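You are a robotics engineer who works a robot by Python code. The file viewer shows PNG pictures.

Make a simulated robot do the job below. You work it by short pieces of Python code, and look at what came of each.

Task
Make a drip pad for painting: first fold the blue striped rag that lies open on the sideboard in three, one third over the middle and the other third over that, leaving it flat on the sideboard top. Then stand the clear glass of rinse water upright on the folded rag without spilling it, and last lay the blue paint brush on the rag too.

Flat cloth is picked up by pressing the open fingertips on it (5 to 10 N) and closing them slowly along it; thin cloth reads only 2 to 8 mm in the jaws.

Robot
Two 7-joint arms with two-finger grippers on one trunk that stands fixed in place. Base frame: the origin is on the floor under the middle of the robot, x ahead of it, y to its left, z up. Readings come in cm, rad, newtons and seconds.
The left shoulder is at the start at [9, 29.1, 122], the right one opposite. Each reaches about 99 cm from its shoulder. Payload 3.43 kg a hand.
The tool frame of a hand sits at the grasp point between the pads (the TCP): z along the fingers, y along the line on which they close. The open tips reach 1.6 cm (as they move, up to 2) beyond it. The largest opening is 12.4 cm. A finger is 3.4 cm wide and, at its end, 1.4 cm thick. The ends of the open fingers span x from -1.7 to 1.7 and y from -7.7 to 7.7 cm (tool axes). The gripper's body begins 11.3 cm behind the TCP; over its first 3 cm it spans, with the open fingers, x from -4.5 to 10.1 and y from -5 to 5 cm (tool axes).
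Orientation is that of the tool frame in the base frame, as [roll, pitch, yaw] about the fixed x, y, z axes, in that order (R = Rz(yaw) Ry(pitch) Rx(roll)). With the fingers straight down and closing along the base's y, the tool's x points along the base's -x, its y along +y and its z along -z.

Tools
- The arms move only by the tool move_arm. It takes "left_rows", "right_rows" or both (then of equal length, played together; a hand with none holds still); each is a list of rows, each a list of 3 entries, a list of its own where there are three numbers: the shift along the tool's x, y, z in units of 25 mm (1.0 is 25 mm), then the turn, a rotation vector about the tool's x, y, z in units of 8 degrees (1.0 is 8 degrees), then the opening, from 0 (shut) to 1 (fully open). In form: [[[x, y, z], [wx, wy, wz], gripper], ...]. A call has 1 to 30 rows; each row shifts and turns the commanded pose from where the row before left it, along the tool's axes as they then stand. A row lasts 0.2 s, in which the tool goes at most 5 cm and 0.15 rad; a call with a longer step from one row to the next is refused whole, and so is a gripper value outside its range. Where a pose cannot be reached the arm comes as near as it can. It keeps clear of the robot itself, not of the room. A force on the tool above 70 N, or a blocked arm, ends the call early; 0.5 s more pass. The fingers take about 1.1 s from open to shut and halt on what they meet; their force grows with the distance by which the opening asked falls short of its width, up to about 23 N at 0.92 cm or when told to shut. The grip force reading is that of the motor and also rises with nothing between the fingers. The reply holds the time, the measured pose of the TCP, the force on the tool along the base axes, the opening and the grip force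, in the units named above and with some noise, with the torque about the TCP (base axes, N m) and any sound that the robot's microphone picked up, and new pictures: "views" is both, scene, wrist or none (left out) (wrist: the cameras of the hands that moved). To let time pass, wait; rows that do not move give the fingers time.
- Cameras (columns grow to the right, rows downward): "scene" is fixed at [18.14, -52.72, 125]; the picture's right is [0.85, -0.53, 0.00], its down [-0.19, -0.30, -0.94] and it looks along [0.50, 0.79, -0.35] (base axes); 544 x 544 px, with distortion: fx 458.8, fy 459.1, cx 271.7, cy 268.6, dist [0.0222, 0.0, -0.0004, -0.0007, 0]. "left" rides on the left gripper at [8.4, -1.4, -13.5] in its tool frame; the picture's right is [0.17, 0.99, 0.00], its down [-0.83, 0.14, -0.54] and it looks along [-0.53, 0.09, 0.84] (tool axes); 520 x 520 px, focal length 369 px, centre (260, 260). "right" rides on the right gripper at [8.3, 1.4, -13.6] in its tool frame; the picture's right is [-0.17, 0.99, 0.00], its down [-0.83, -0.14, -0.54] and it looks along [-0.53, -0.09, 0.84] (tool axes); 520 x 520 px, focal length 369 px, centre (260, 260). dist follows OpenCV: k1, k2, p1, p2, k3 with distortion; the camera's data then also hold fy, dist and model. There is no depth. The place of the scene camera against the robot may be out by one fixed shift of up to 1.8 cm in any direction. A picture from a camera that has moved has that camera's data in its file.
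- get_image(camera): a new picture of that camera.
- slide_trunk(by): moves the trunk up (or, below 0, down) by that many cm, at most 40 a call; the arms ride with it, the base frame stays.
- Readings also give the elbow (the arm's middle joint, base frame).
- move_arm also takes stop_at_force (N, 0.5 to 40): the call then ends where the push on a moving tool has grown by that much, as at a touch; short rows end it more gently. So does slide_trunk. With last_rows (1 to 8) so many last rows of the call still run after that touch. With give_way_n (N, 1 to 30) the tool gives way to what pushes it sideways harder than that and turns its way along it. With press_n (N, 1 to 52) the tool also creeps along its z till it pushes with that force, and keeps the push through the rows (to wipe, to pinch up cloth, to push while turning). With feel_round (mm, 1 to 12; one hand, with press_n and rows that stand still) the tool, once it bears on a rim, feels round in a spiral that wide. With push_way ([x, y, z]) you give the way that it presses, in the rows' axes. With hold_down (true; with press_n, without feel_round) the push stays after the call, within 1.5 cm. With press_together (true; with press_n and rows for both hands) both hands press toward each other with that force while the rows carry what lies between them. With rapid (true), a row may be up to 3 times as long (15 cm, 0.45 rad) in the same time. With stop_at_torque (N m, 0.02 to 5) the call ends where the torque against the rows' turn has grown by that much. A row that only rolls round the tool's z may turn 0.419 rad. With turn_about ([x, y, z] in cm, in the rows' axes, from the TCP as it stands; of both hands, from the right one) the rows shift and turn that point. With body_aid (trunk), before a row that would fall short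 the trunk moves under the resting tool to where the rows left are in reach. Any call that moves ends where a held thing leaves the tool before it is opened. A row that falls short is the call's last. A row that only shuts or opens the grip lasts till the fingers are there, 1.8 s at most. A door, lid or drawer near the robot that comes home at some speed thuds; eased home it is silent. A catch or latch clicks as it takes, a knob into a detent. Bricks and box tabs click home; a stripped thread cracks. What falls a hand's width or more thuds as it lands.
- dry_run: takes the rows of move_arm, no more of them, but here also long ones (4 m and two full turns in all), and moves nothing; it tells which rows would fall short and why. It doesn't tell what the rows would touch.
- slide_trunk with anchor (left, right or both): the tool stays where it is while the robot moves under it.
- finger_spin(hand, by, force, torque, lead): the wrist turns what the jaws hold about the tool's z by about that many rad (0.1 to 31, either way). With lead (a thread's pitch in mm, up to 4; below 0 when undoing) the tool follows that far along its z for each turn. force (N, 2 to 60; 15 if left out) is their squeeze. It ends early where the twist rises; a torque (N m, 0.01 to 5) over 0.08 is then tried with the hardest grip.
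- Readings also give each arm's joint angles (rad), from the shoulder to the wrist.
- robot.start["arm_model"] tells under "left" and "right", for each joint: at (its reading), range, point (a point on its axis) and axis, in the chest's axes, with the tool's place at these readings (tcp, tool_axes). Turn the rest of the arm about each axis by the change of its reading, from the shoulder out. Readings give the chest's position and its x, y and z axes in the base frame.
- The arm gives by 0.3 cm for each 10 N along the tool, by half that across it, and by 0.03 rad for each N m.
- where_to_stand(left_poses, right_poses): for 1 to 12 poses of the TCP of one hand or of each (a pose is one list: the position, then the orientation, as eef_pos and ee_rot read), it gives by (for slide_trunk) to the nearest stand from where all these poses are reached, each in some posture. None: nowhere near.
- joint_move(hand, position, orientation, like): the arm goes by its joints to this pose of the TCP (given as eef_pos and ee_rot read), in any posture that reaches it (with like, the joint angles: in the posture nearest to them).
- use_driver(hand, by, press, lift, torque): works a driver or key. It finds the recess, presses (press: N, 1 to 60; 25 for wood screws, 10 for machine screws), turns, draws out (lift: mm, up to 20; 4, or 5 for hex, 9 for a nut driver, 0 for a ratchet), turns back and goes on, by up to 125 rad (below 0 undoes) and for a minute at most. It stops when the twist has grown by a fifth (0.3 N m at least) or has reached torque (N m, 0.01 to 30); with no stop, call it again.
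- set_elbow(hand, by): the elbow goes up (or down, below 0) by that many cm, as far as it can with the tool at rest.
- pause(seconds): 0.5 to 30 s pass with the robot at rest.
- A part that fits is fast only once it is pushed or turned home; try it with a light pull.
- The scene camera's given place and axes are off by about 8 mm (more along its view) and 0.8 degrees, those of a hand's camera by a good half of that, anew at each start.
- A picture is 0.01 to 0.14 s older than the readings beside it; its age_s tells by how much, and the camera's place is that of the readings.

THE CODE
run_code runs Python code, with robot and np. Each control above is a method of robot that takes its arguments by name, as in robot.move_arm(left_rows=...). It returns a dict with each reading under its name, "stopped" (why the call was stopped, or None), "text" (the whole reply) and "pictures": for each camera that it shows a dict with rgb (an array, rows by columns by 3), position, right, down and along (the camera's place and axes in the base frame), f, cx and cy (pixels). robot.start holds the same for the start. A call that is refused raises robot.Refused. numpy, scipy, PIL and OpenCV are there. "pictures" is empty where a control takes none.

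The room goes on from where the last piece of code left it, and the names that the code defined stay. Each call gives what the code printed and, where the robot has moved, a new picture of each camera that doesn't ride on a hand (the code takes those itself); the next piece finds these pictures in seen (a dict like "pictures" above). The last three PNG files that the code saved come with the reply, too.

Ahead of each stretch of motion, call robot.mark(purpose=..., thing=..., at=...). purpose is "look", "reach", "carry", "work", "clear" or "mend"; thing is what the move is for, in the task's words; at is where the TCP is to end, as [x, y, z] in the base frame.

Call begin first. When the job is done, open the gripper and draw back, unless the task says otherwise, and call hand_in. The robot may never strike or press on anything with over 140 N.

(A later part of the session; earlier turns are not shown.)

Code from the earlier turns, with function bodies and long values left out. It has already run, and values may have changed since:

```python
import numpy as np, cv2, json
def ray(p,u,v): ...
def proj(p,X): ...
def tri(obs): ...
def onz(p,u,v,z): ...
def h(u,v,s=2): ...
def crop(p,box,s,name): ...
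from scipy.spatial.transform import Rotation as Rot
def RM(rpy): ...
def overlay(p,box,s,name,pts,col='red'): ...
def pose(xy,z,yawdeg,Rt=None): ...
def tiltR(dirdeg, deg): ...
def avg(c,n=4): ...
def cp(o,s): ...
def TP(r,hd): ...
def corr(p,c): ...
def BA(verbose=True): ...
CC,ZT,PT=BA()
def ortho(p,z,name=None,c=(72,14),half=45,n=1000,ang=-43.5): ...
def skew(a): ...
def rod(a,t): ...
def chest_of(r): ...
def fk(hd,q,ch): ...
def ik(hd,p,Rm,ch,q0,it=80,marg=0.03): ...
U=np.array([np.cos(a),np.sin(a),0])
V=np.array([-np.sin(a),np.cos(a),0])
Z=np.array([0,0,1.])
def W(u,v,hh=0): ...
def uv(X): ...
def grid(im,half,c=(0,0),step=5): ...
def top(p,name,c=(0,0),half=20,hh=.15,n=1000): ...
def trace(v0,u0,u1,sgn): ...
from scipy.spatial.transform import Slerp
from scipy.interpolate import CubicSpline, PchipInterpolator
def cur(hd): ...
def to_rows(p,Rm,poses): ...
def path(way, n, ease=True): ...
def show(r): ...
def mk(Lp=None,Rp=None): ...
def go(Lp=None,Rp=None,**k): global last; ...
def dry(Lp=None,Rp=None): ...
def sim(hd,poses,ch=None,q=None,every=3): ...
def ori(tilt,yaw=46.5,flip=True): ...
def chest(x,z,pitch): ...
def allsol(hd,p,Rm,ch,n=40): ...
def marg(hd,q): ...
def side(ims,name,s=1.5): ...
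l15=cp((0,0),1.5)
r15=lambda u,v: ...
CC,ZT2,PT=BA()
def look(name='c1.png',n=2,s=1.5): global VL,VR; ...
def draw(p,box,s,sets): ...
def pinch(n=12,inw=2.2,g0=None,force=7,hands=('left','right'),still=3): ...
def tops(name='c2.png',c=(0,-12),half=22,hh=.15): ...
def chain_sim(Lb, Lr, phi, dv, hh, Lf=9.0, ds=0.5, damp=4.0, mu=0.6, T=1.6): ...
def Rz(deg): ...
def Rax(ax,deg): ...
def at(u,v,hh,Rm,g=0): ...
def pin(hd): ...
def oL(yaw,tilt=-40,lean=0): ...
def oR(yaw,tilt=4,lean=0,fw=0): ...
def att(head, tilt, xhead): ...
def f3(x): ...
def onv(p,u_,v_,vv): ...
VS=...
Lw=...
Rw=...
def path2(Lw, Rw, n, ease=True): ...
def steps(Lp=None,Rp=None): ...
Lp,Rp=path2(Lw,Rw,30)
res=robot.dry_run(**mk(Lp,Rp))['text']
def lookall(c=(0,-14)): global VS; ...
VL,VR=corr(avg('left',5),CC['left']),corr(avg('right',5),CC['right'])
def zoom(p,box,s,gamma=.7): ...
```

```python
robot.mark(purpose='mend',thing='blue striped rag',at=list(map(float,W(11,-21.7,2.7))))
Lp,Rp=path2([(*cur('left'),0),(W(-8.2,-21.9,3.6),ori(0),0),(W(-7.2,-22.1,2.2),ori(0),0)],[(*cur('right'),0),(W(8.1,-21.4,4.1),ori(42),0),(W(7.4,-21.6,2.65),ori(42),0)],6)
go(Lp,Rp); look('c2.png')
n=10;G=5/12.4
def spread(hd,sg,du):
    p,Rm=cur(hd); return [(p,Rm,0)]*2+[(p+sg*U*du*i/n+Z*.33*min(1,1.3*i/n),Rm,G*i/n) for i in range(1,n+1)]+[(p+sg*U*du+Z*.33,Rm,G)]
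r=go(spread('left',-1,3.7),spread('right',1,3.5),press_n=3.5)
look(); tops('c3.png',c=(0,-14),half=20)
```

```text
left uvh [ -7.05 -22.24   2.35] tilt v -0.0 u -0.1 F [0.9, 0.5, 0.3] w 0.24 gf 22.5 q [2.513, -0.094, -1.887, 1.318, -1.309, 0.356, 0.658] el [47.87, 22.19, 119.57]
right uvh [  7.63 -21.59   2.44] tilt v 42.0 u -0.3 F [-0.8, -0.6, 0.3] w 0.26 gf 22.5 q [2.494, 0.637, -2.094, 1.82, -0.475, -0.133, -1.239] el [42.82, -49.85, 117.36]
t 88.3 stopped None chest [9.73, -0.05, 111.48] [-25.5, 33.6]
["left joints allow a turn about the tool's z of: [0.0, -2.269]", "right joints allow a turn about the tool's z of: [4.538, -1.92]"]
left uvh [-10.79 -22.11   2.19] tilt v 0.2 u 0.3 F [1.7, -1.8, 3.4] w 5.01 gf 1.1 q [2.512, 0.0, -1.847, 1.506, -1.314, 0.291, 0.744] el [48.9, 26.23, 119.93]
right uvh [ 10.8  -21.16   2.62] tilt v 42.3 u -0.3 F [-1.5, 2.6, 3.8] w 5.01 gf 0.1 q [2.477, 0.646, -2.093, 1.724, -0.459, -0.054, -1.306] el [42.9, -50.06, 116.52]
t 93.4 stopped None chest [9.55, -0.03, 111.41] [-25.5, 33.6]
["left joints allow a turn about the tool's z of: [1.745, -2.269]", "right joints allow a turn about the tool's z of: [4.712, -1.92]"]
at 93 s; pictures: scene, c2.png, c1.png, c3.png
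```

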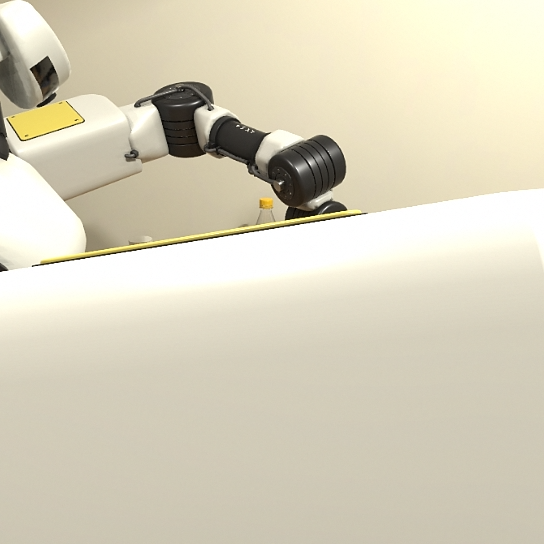

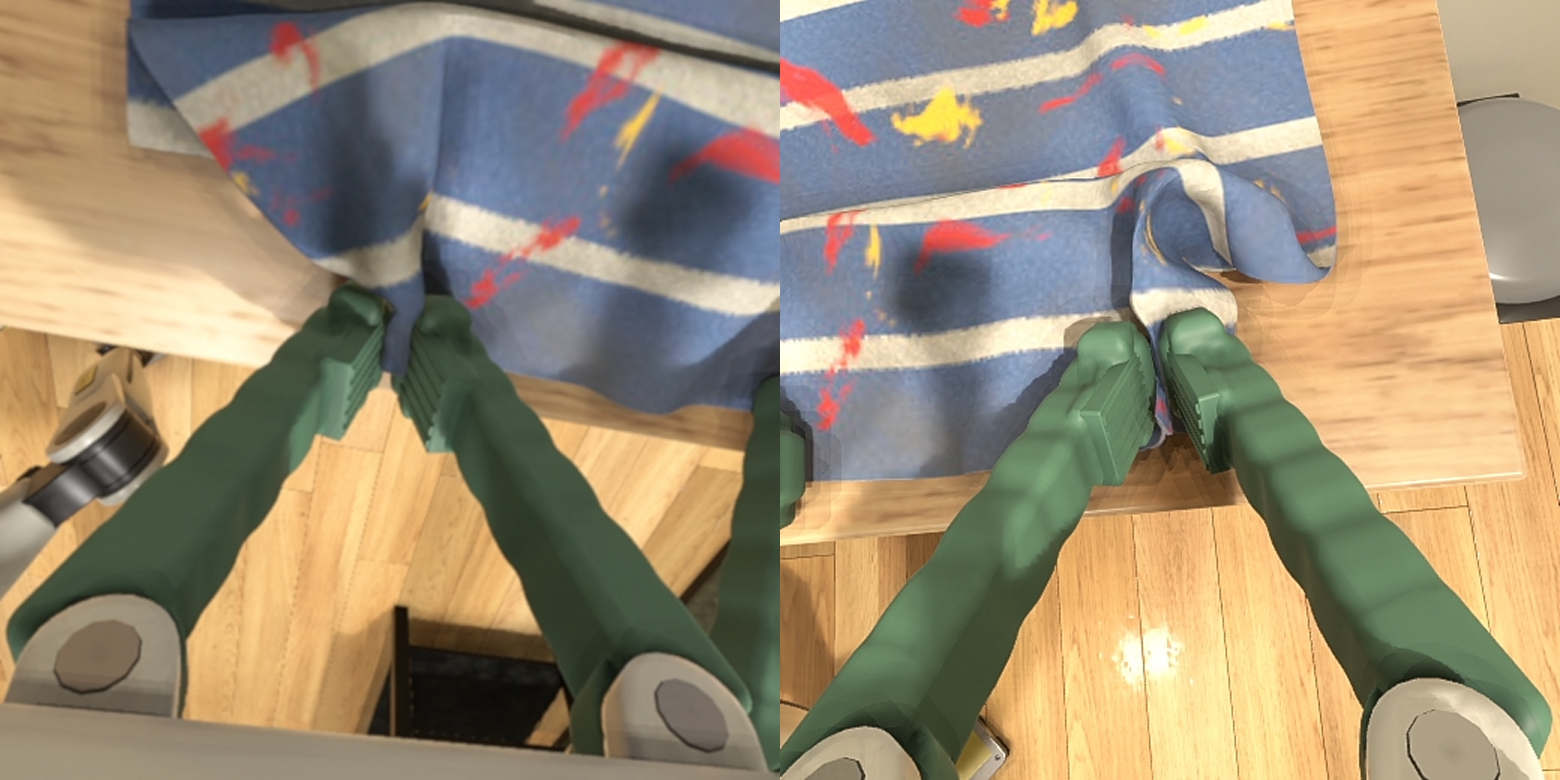

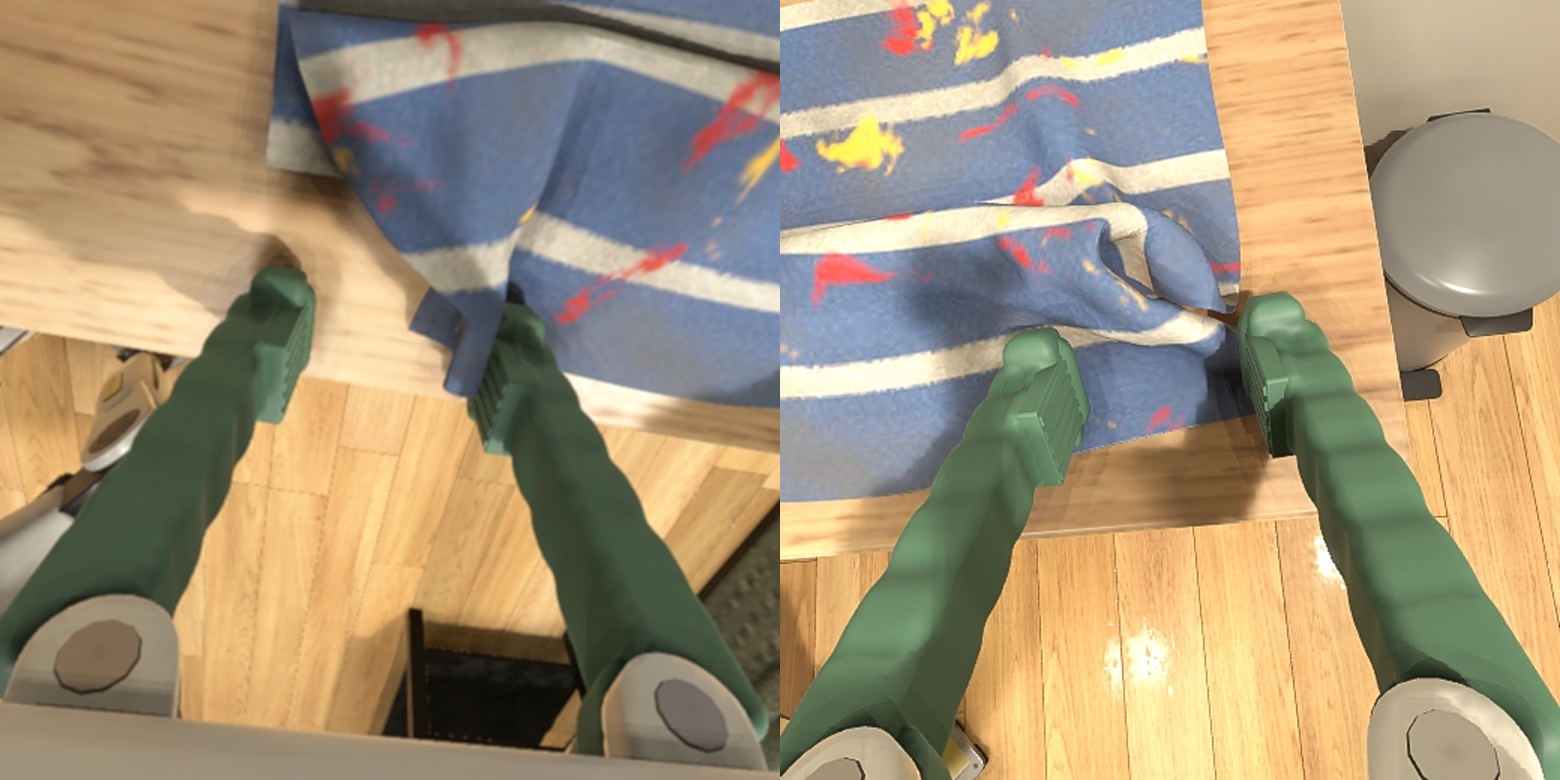

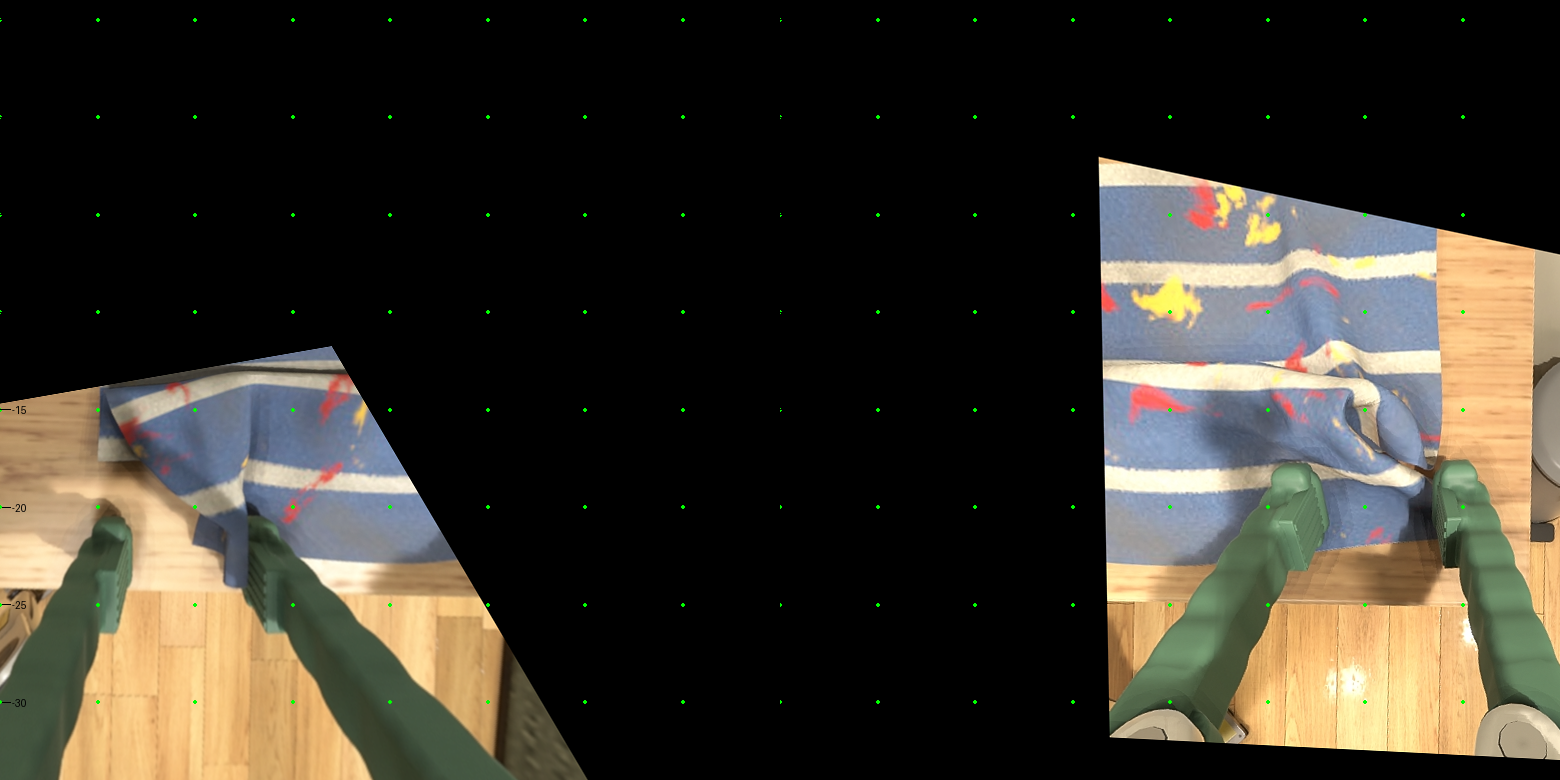

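```python
VL,VR=corr(avg('left',6),CC['left']),corr(avg('right',3),CC['right'])
side([zoom(VL,(230,110,390,290),6),zoom(VR,(200,120,360,300),6)],'c1.png',.8)
for q_ in[(410,327),(430,290),(455,352),(445,388),(470,397),(463,320),(405,256),(440,292)]:
    print(q_,[uv(onz(VL,*l15(*q_),ZT+hh))[:2] for hh in(.15,1.2,2.5)])
```

```text
(410, 327) [array([-10.09, -21.84]), array([-10.21, -21.34]), array([-10.37, -20.72])]
(430, 290) [array([ -9.72, -20.47]), array([ -9.87, -20.06]), array([-10.05, -19.55])]
(455, 352) [array([ -8.43, -22.48]), array([ -8.66, -21.94]), array([ -8.95, -21.27])]
(445, 388) [array([ -8.44, -23.93]), array([ -8.67, -23.3 ]), array([ -8.96, -22.52])]
(470, 397) [array([ -7.49, -24.15]), array([ -7.78, -23.5 ]), array([ -8.14, -22.7 ])]
(463, 320) [array([ -8.45, -21.29]), array([ -8.68, -20.83]), array([ -8.97, -20.26])]
(405, 256) [array([-10.69, -19.53]), array([-10.78, -19.18]), array([-10.88, -18.74])]
(440, 292) [array([ -9.39, -20.48]), array([ -9.56, -20.07]), array([ -9.77, -19.56])]
at 93 s; pictures: c1.png
```

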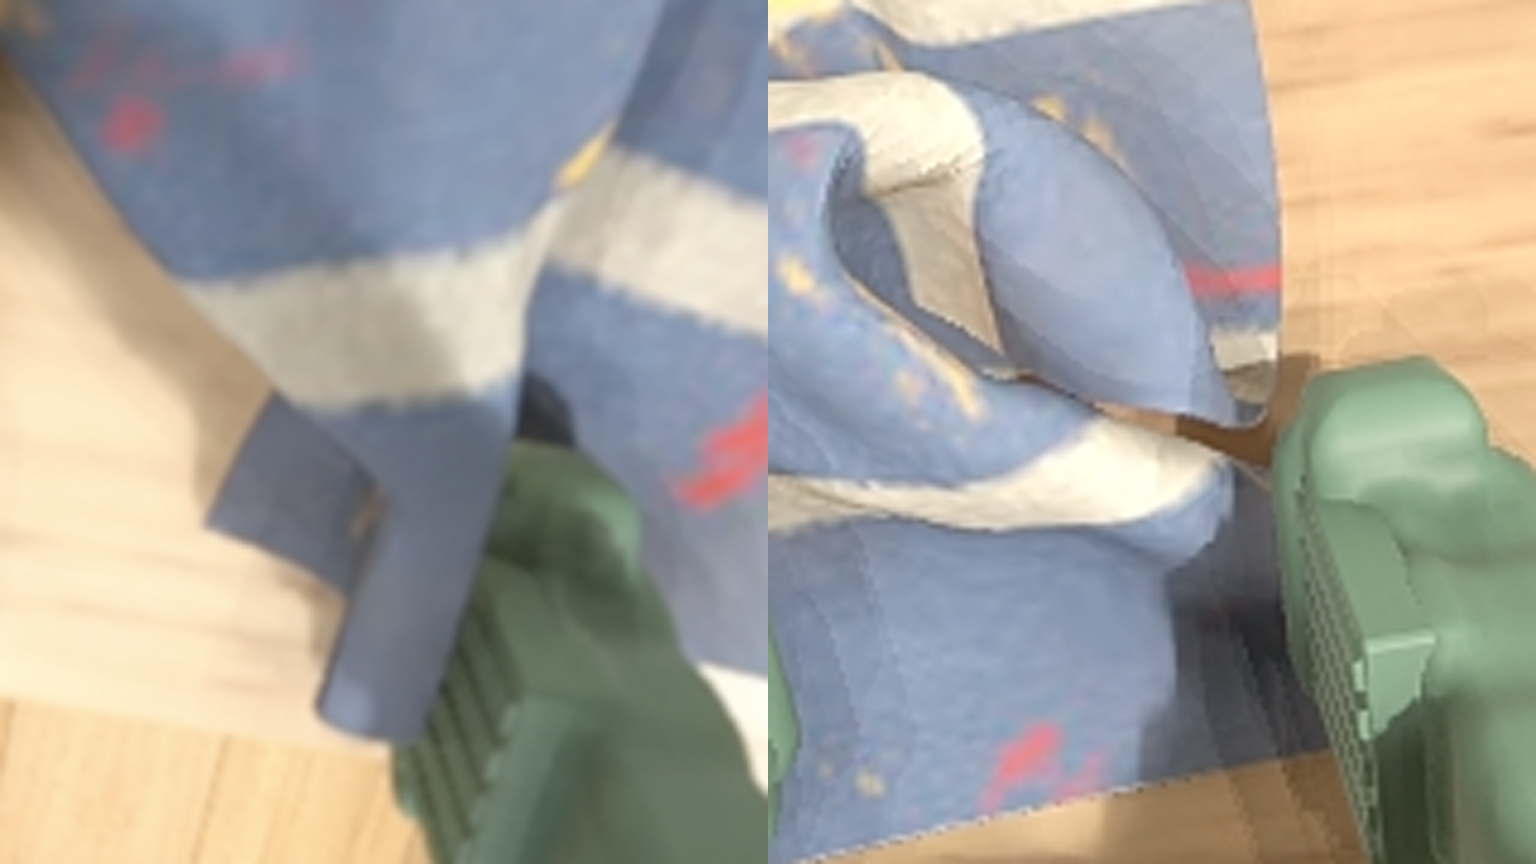

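```python
robot.mark(purpose='mend',thing='blue striped rag',at=list(map(float,W(-11.3,-22.1,2.5))))
G=5/12.4; Rl=Rax(V,-4)@ori(0)
Lp=path([(*cur('left'),G),(W(-10.3,-22.1,3.2),Rax(V,-1)@ori(0),G),(W(-7,-22.1,3.4),Rl,G),(W(-6.2,-22.1,2.85),Rl,G)],7)
go(Lp); look('c2.png')
p,Rm=cur('left')
Lp=[(p,Rm,G)]*5+[(p-U*5.0*i/8,Rm,G) for i in range(1,9)]
go(Lp,press_n=4); look(); tops('c3.png',c=(0,-14),half=20)
```

```text
left uvh [ -6.21 -22.25   2.75] tilt v -0.1 u 3.6 F [0.8, 0.5, 0.9] w 4.96 gf 0.0 q [2.545, -0.07, -1.906, 1.375, -1.223, 0.333, 0.712] el [47.95, 23.35, 120.76]
right uvh [ 10.99 -21.07   2.6 ] tilt v 42.4 u -0.2 F [0.1, 0.2, 4.5] w 5.01 gf 0.1 q [2.484, 0.649, -2.091, 1.726, -0.464, -0.054, -1.304] el [42.9, -49.72, 116.54]
t 95.2 stopped None chest [9.65, -0.0, 111.24] [-25.2, 33.9]
["left joints allow a turn about the tool's z of: [0.349, -2.269]"]
left uvh [-10.9  -22.17   2.57] tilt v -0.2 u 3.9 F [-0.1, -1.3, 3.5] w 4.95 gf 0.1 q [2.543, 0.049, -1.862, 1.606, -1.234, 0.251, 0.813] el [48.42, 28.01, 121.19]
right uvh [ 10.99 -21.07   2.6 ] tilt v 42.4 u -0.2 F [-0.5, -0.2, 5.2] w 5.01 gf 0.2 q [2.482, 0.649, -2.091, 1.726, -0.463, -0.054, -1.304] el [42.9, -49.72, 116.54]
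t 98.3 stopped None chest [9.63, -0.0, 111.25] [-25.2, 33.9]
["left joints allow a turn about the tool's z of: [2.269, -2.269]"]
at 98 s; pictures: scene, c2.png, c1.png, c3.png
```

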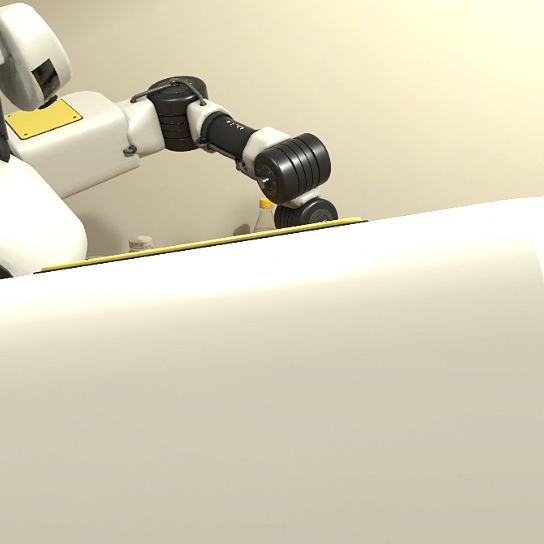

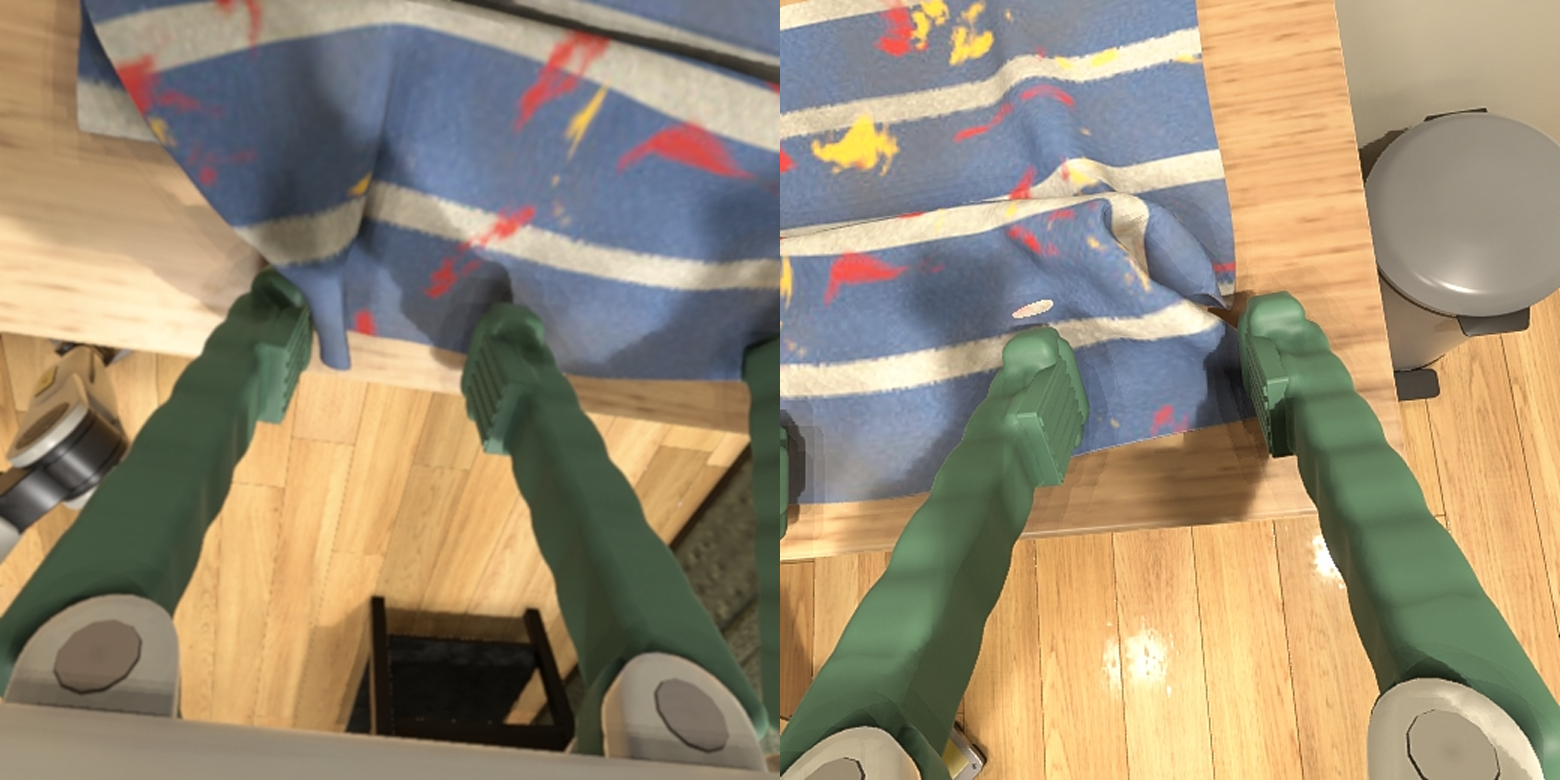

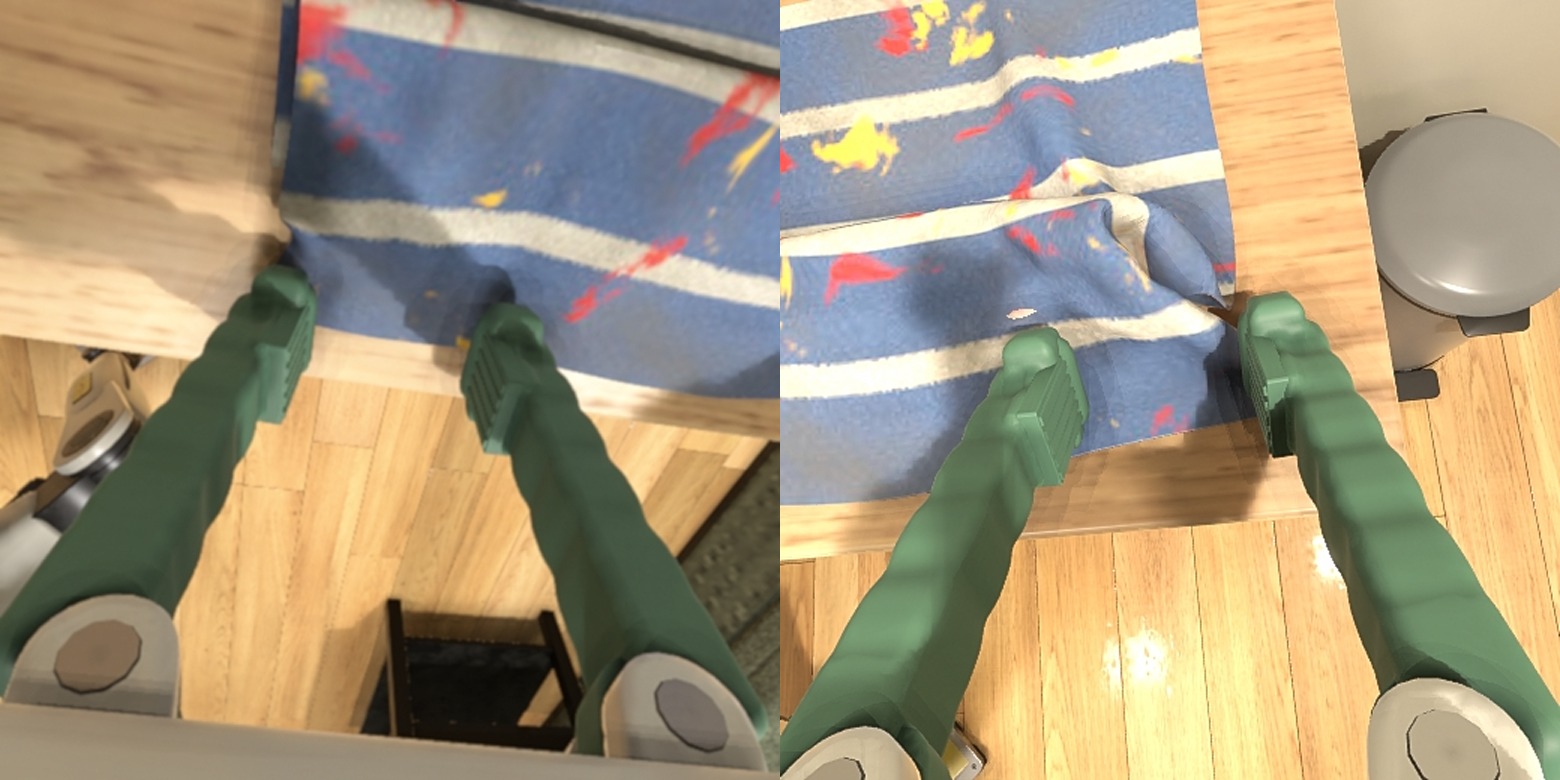

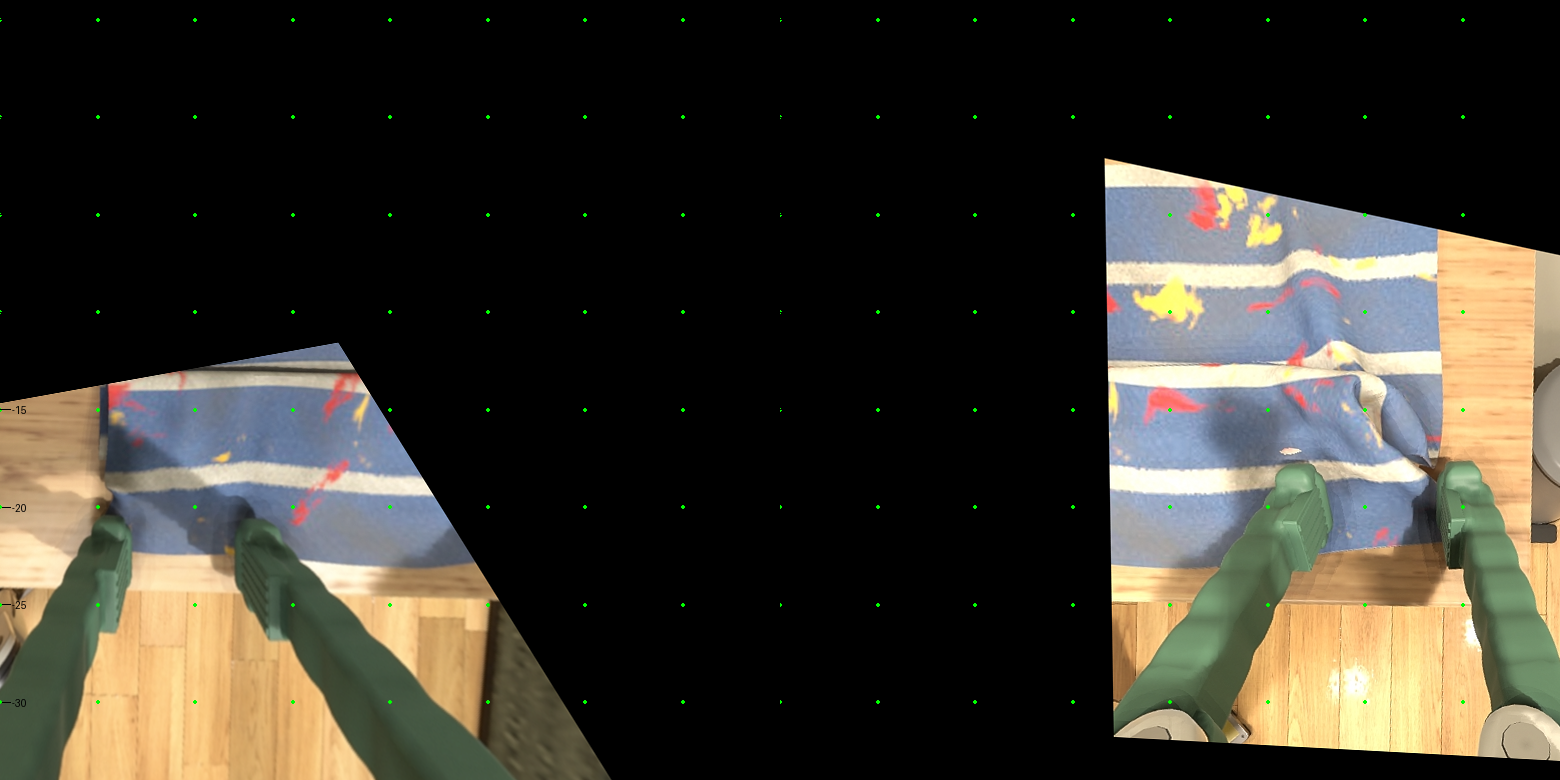

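```python
G0=5/12.4;G=2.4/12.4
Lp,Rp=path2([(*cur('left'),G0),(W(-11.1,-22.2,3.9),ori(0),G0),(W(-12.3,-22.4,3.7),ori(0),G)],[(*cur('right'),G0),(W(11.1,-21.4,4.1),ori(36),G0),(W(12.3,-21.9,3.7),ori(0),G)],9)
print(steps(Lp,Rp)); dry(Lp,Rp)
robot.mark(purpose='mend',thing='blue striped rag',at=list(map(float,W(12.3,-21.9,3.7))))
go(Lp,Rp); look(n=3)
def tops2(name,cl,cr,half=7,hh=.15):
    side([np.array(grid(ortho(p,ZT+hh,None,c=W(*c)[:2],half=half,n=780),half,c,1)) for p,c in((VL,cl),(VR,cr))],name,1)
tops2('c3.png',(-12,-20),(12,-20))
```

```text
[(0.96, 0.039), (1.1, 0.094)]
every row is in reach
left uvh [-12.5  -22.39   3.46] tilt v 0.2 u -0.2 F [0.2, -0.8, -0.2] w 2.44 gf 0.1 q [2.585, 0.024, -1.89, 1.6, -1.257, 0.342, 0.812] el [47.89, 27.03, 122.22]
right uvh [ 12.14 -22.08   3.74] tilt v -0.1 u -0.5 F [-0.8, -0.5, 0.1] w 2.42 gf 0.0 q [2.574, 0.028, -2.299, 0.962, -1.148, 0.686, -1.421] el [48.14, -27.71, 120.97]
t 100.6 stopped None chest [9.67, -0.02, 111.28] [-25.2, 33.9]
["left joints allow a turn about the tool's z of: [1.92, -2.269]", "right joints allow a turn about the tool's z of: [4.538, -1.745]"]
at 101 s; pictures: scene, c1.png, c3.png
```

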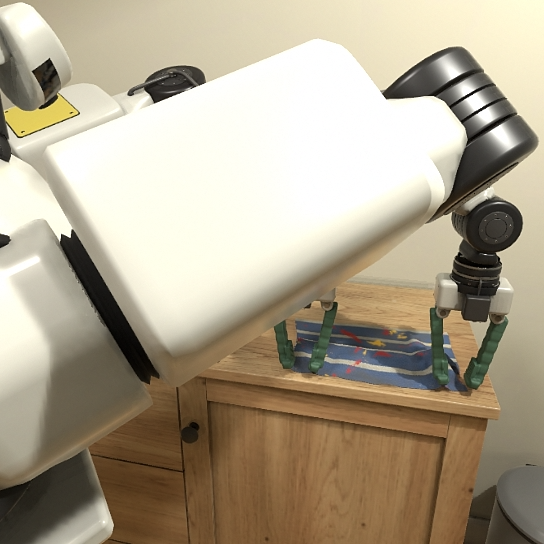

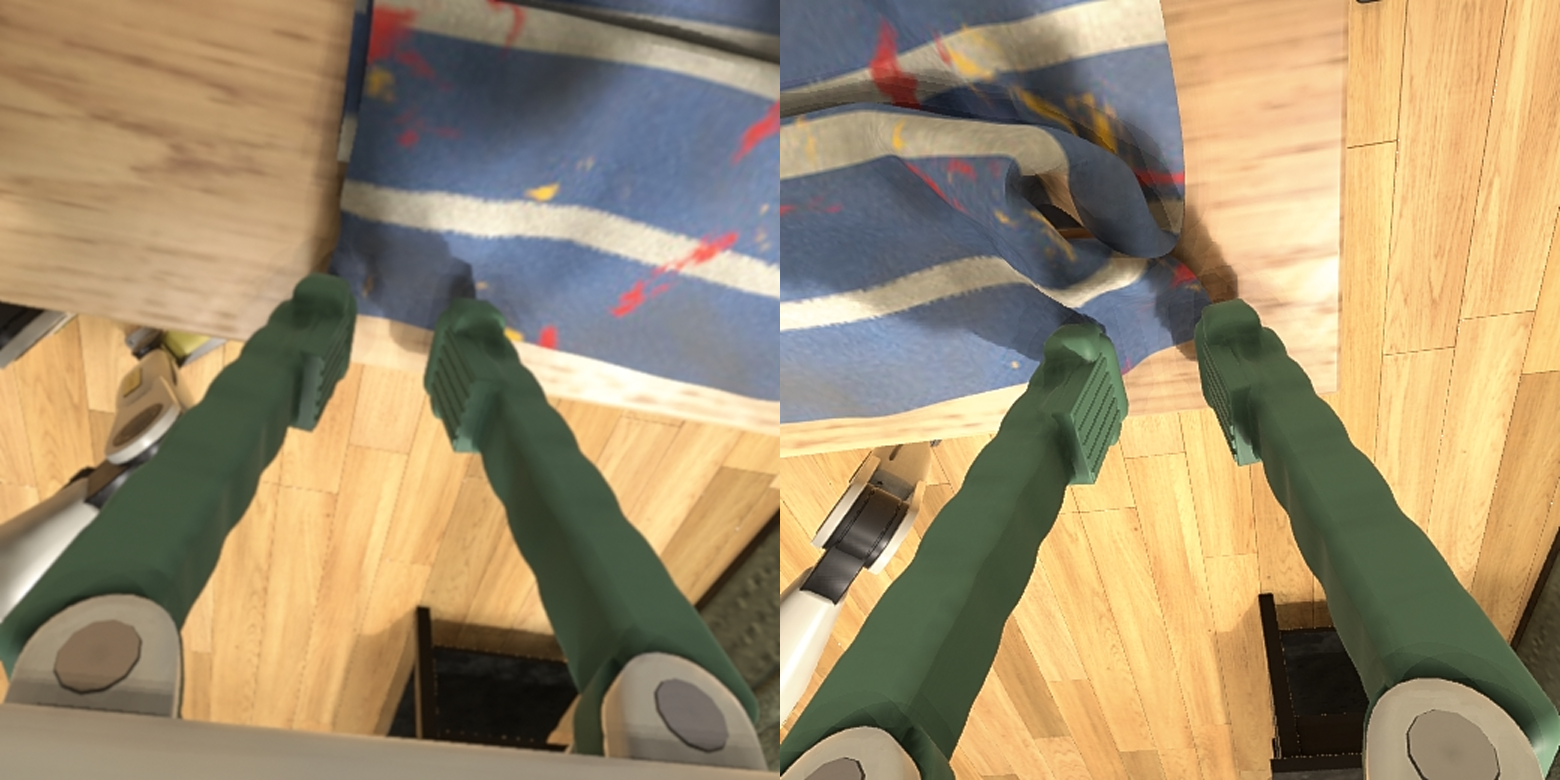

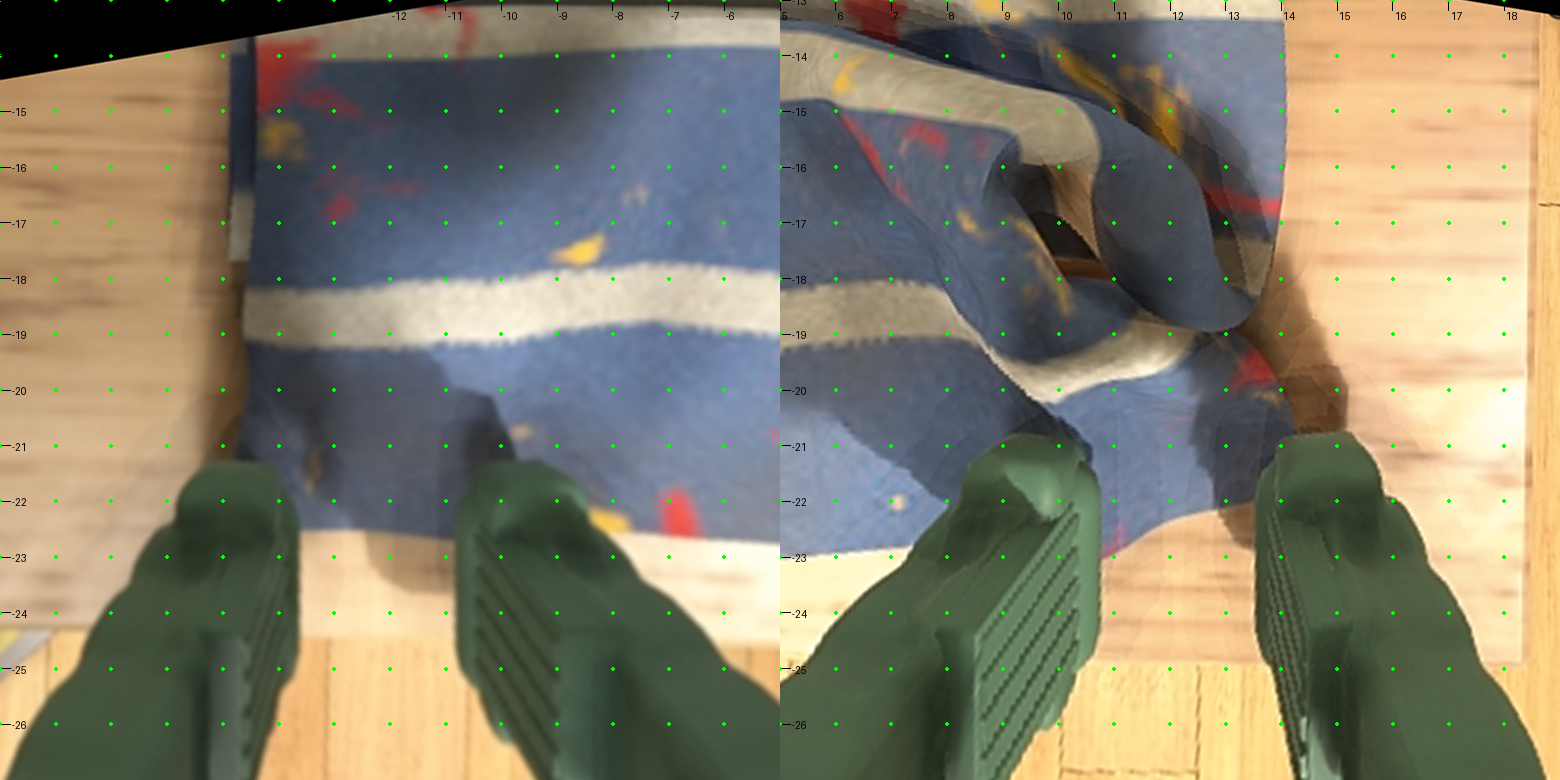

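```python
robot.mark(purpose='mend',thing='blue striped rag',at=list(map(float,W(11,-22.1,2))))
Rr=Rz(8)@ori(0)
Lp=path([(*cur('left'),G),(W(-12.3,-22.55,2.65),ori(0),G)],3); Rp=path([(*cur('right'),G),(W(11.95,-22.1,2.65),Rr,G)],3)
go(Lp,Rp)
go([Lp[-1]]*5,[Rp[-1]]*5,press_n=7); look('c2.png')
r=pinch(n=7,inw=1.0,still=2); look()
```

```text
left uvh [-12.3  -22.57   2.75] tilt v -0.3 u -0.3 F [0.0, -1.1, -0.4] w 2.44 gf 0.0 q [2.567, 0.021, -1.894, 1.592, -1.246, 0.335, 0.808] el [47.79, 26.93, 121.89]
right uvh [ 12.04 -21.95   2.47] tilt v -0.0 u 0.6 F [-0.3, 0.4, 0.0] w 2.42 gf 0.0 q [2.573, 0.026, -2.321, 1.0, -1.101, 0.663, -1.517] el [48.16, -27.78, 120.79]
t 101.7 stopped None chest [9.66, -0.01, 111.28] [-25.2, 33.9]
["left joints allow a turn about the tool's z of: [1.745, -2.269]", "right joints allow a turn about the tool's z of: [4.712, -1.571]"]
left uvh [-12.33 -22.62   2.25] tilt v 0.6 u 0.4 F [0.4, 1.1, 9.9] w 2.36 gf 0.1 q [2.56, 0.017, -1.899, 1.599, -1.244, 0.311, 0.819] el [48.08, 26.72, 121.71]
right uvh [ 12.01 -22.02   2.14] tilt v -0.0 u 0.1 F [0.9, 0.7, 6.0] w 2.35 gf 0.0 q [2.566, 0.031, -2.32, 1.0, -1.098, 0.667, -1.518] el [48.5, -27.99, 120.77]
t 102.9 stopped None chest [9.65, 0.11, 111.31] [-25.2, 33.9]
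["left joints allow a turn about the tool's z of: [1.745, -2.269]", "right joints allow a turn about the tool's z of: [4.712, -1.571]"]
left uvh [-11.31 -22.66   1.8 ] tilt v 0.4 u 0.5 F [-0.7, 0.9, 8.9] w 0.0 gf 16.2 q [2.553, 0.0, -1.904, 1.56, -1.239, 0.312, 0.803] el [48.1, 26.15, 121.17]
right uvh [ 11.08 -22.05   1.86] tilt v 0.2 u 0.1 F [1.2, -1.4, 6.4] w 0.14 gf 18.7 q [2.569, 0.044, -2.293, 1.042, -1.096, 0.635, -1.492] el [48.54, -28.18, 120.92]
t 105.2 stopped None chest [9.66, 0.11, 111.3] [-25.2, 33.9]
["left joints allow a turn about the tool's z of: [1.396, -2.269]", "right joints allow a turn about the tool's z of: [4.712, -1.745]"]
at 105 s; pictures: scene, c2.png, c1.png
```

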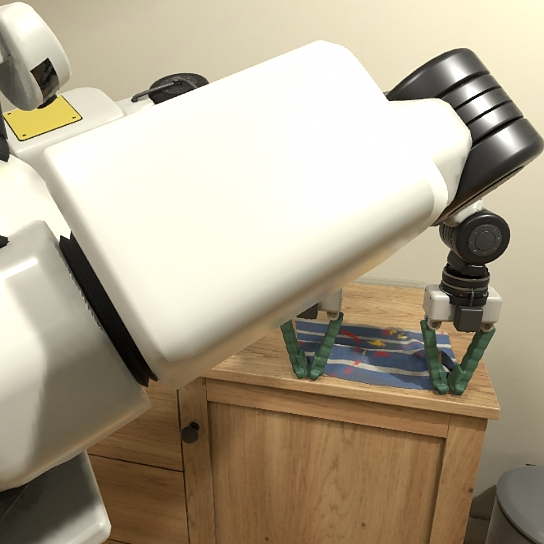

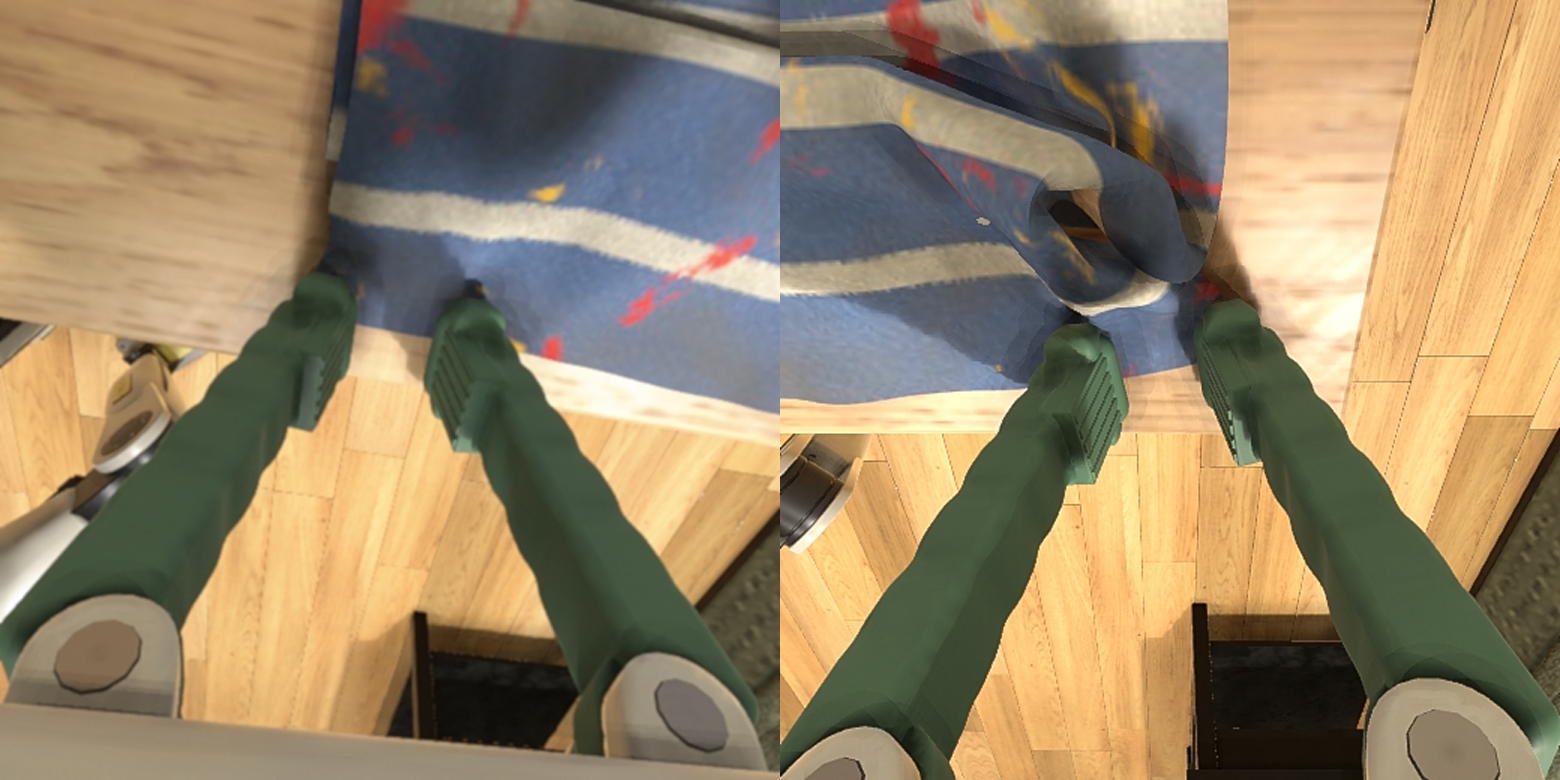

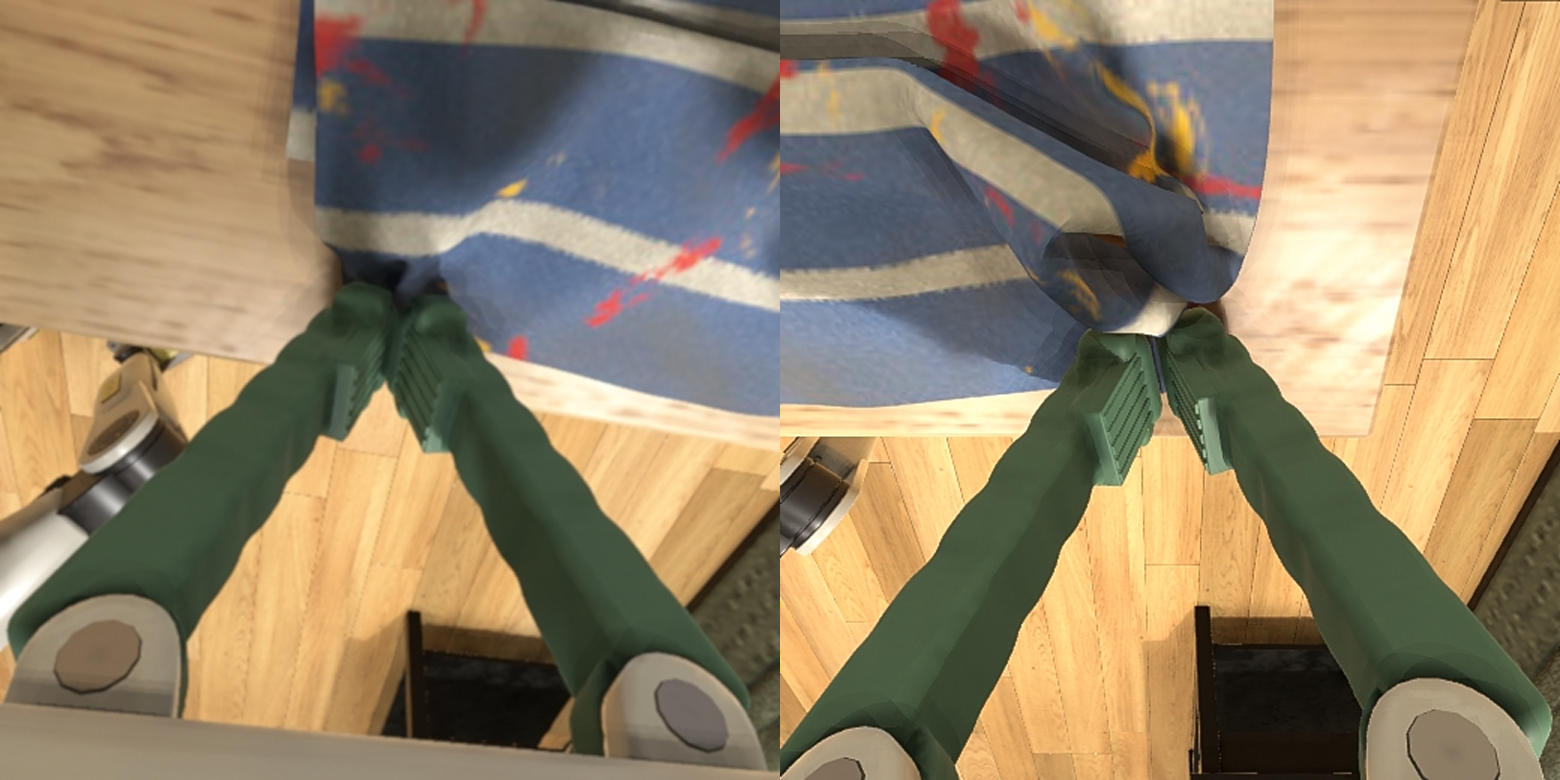

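```python
VL,VR=corr(avg('left',6),CC['left']),corr(avg('right',6),CC['right'])
side([zoom(VL,(190,130,340,300),6,.55),zoom(VR,(180,130,340,300),6,.55)],'c1.png',.83)
VS=corr(avg('scene',4),CC['scene']); crop(VS,(275,330,485,410),7,'c2.png')
```

```text
at 105 s; pictures: c1.png, c2.png
```

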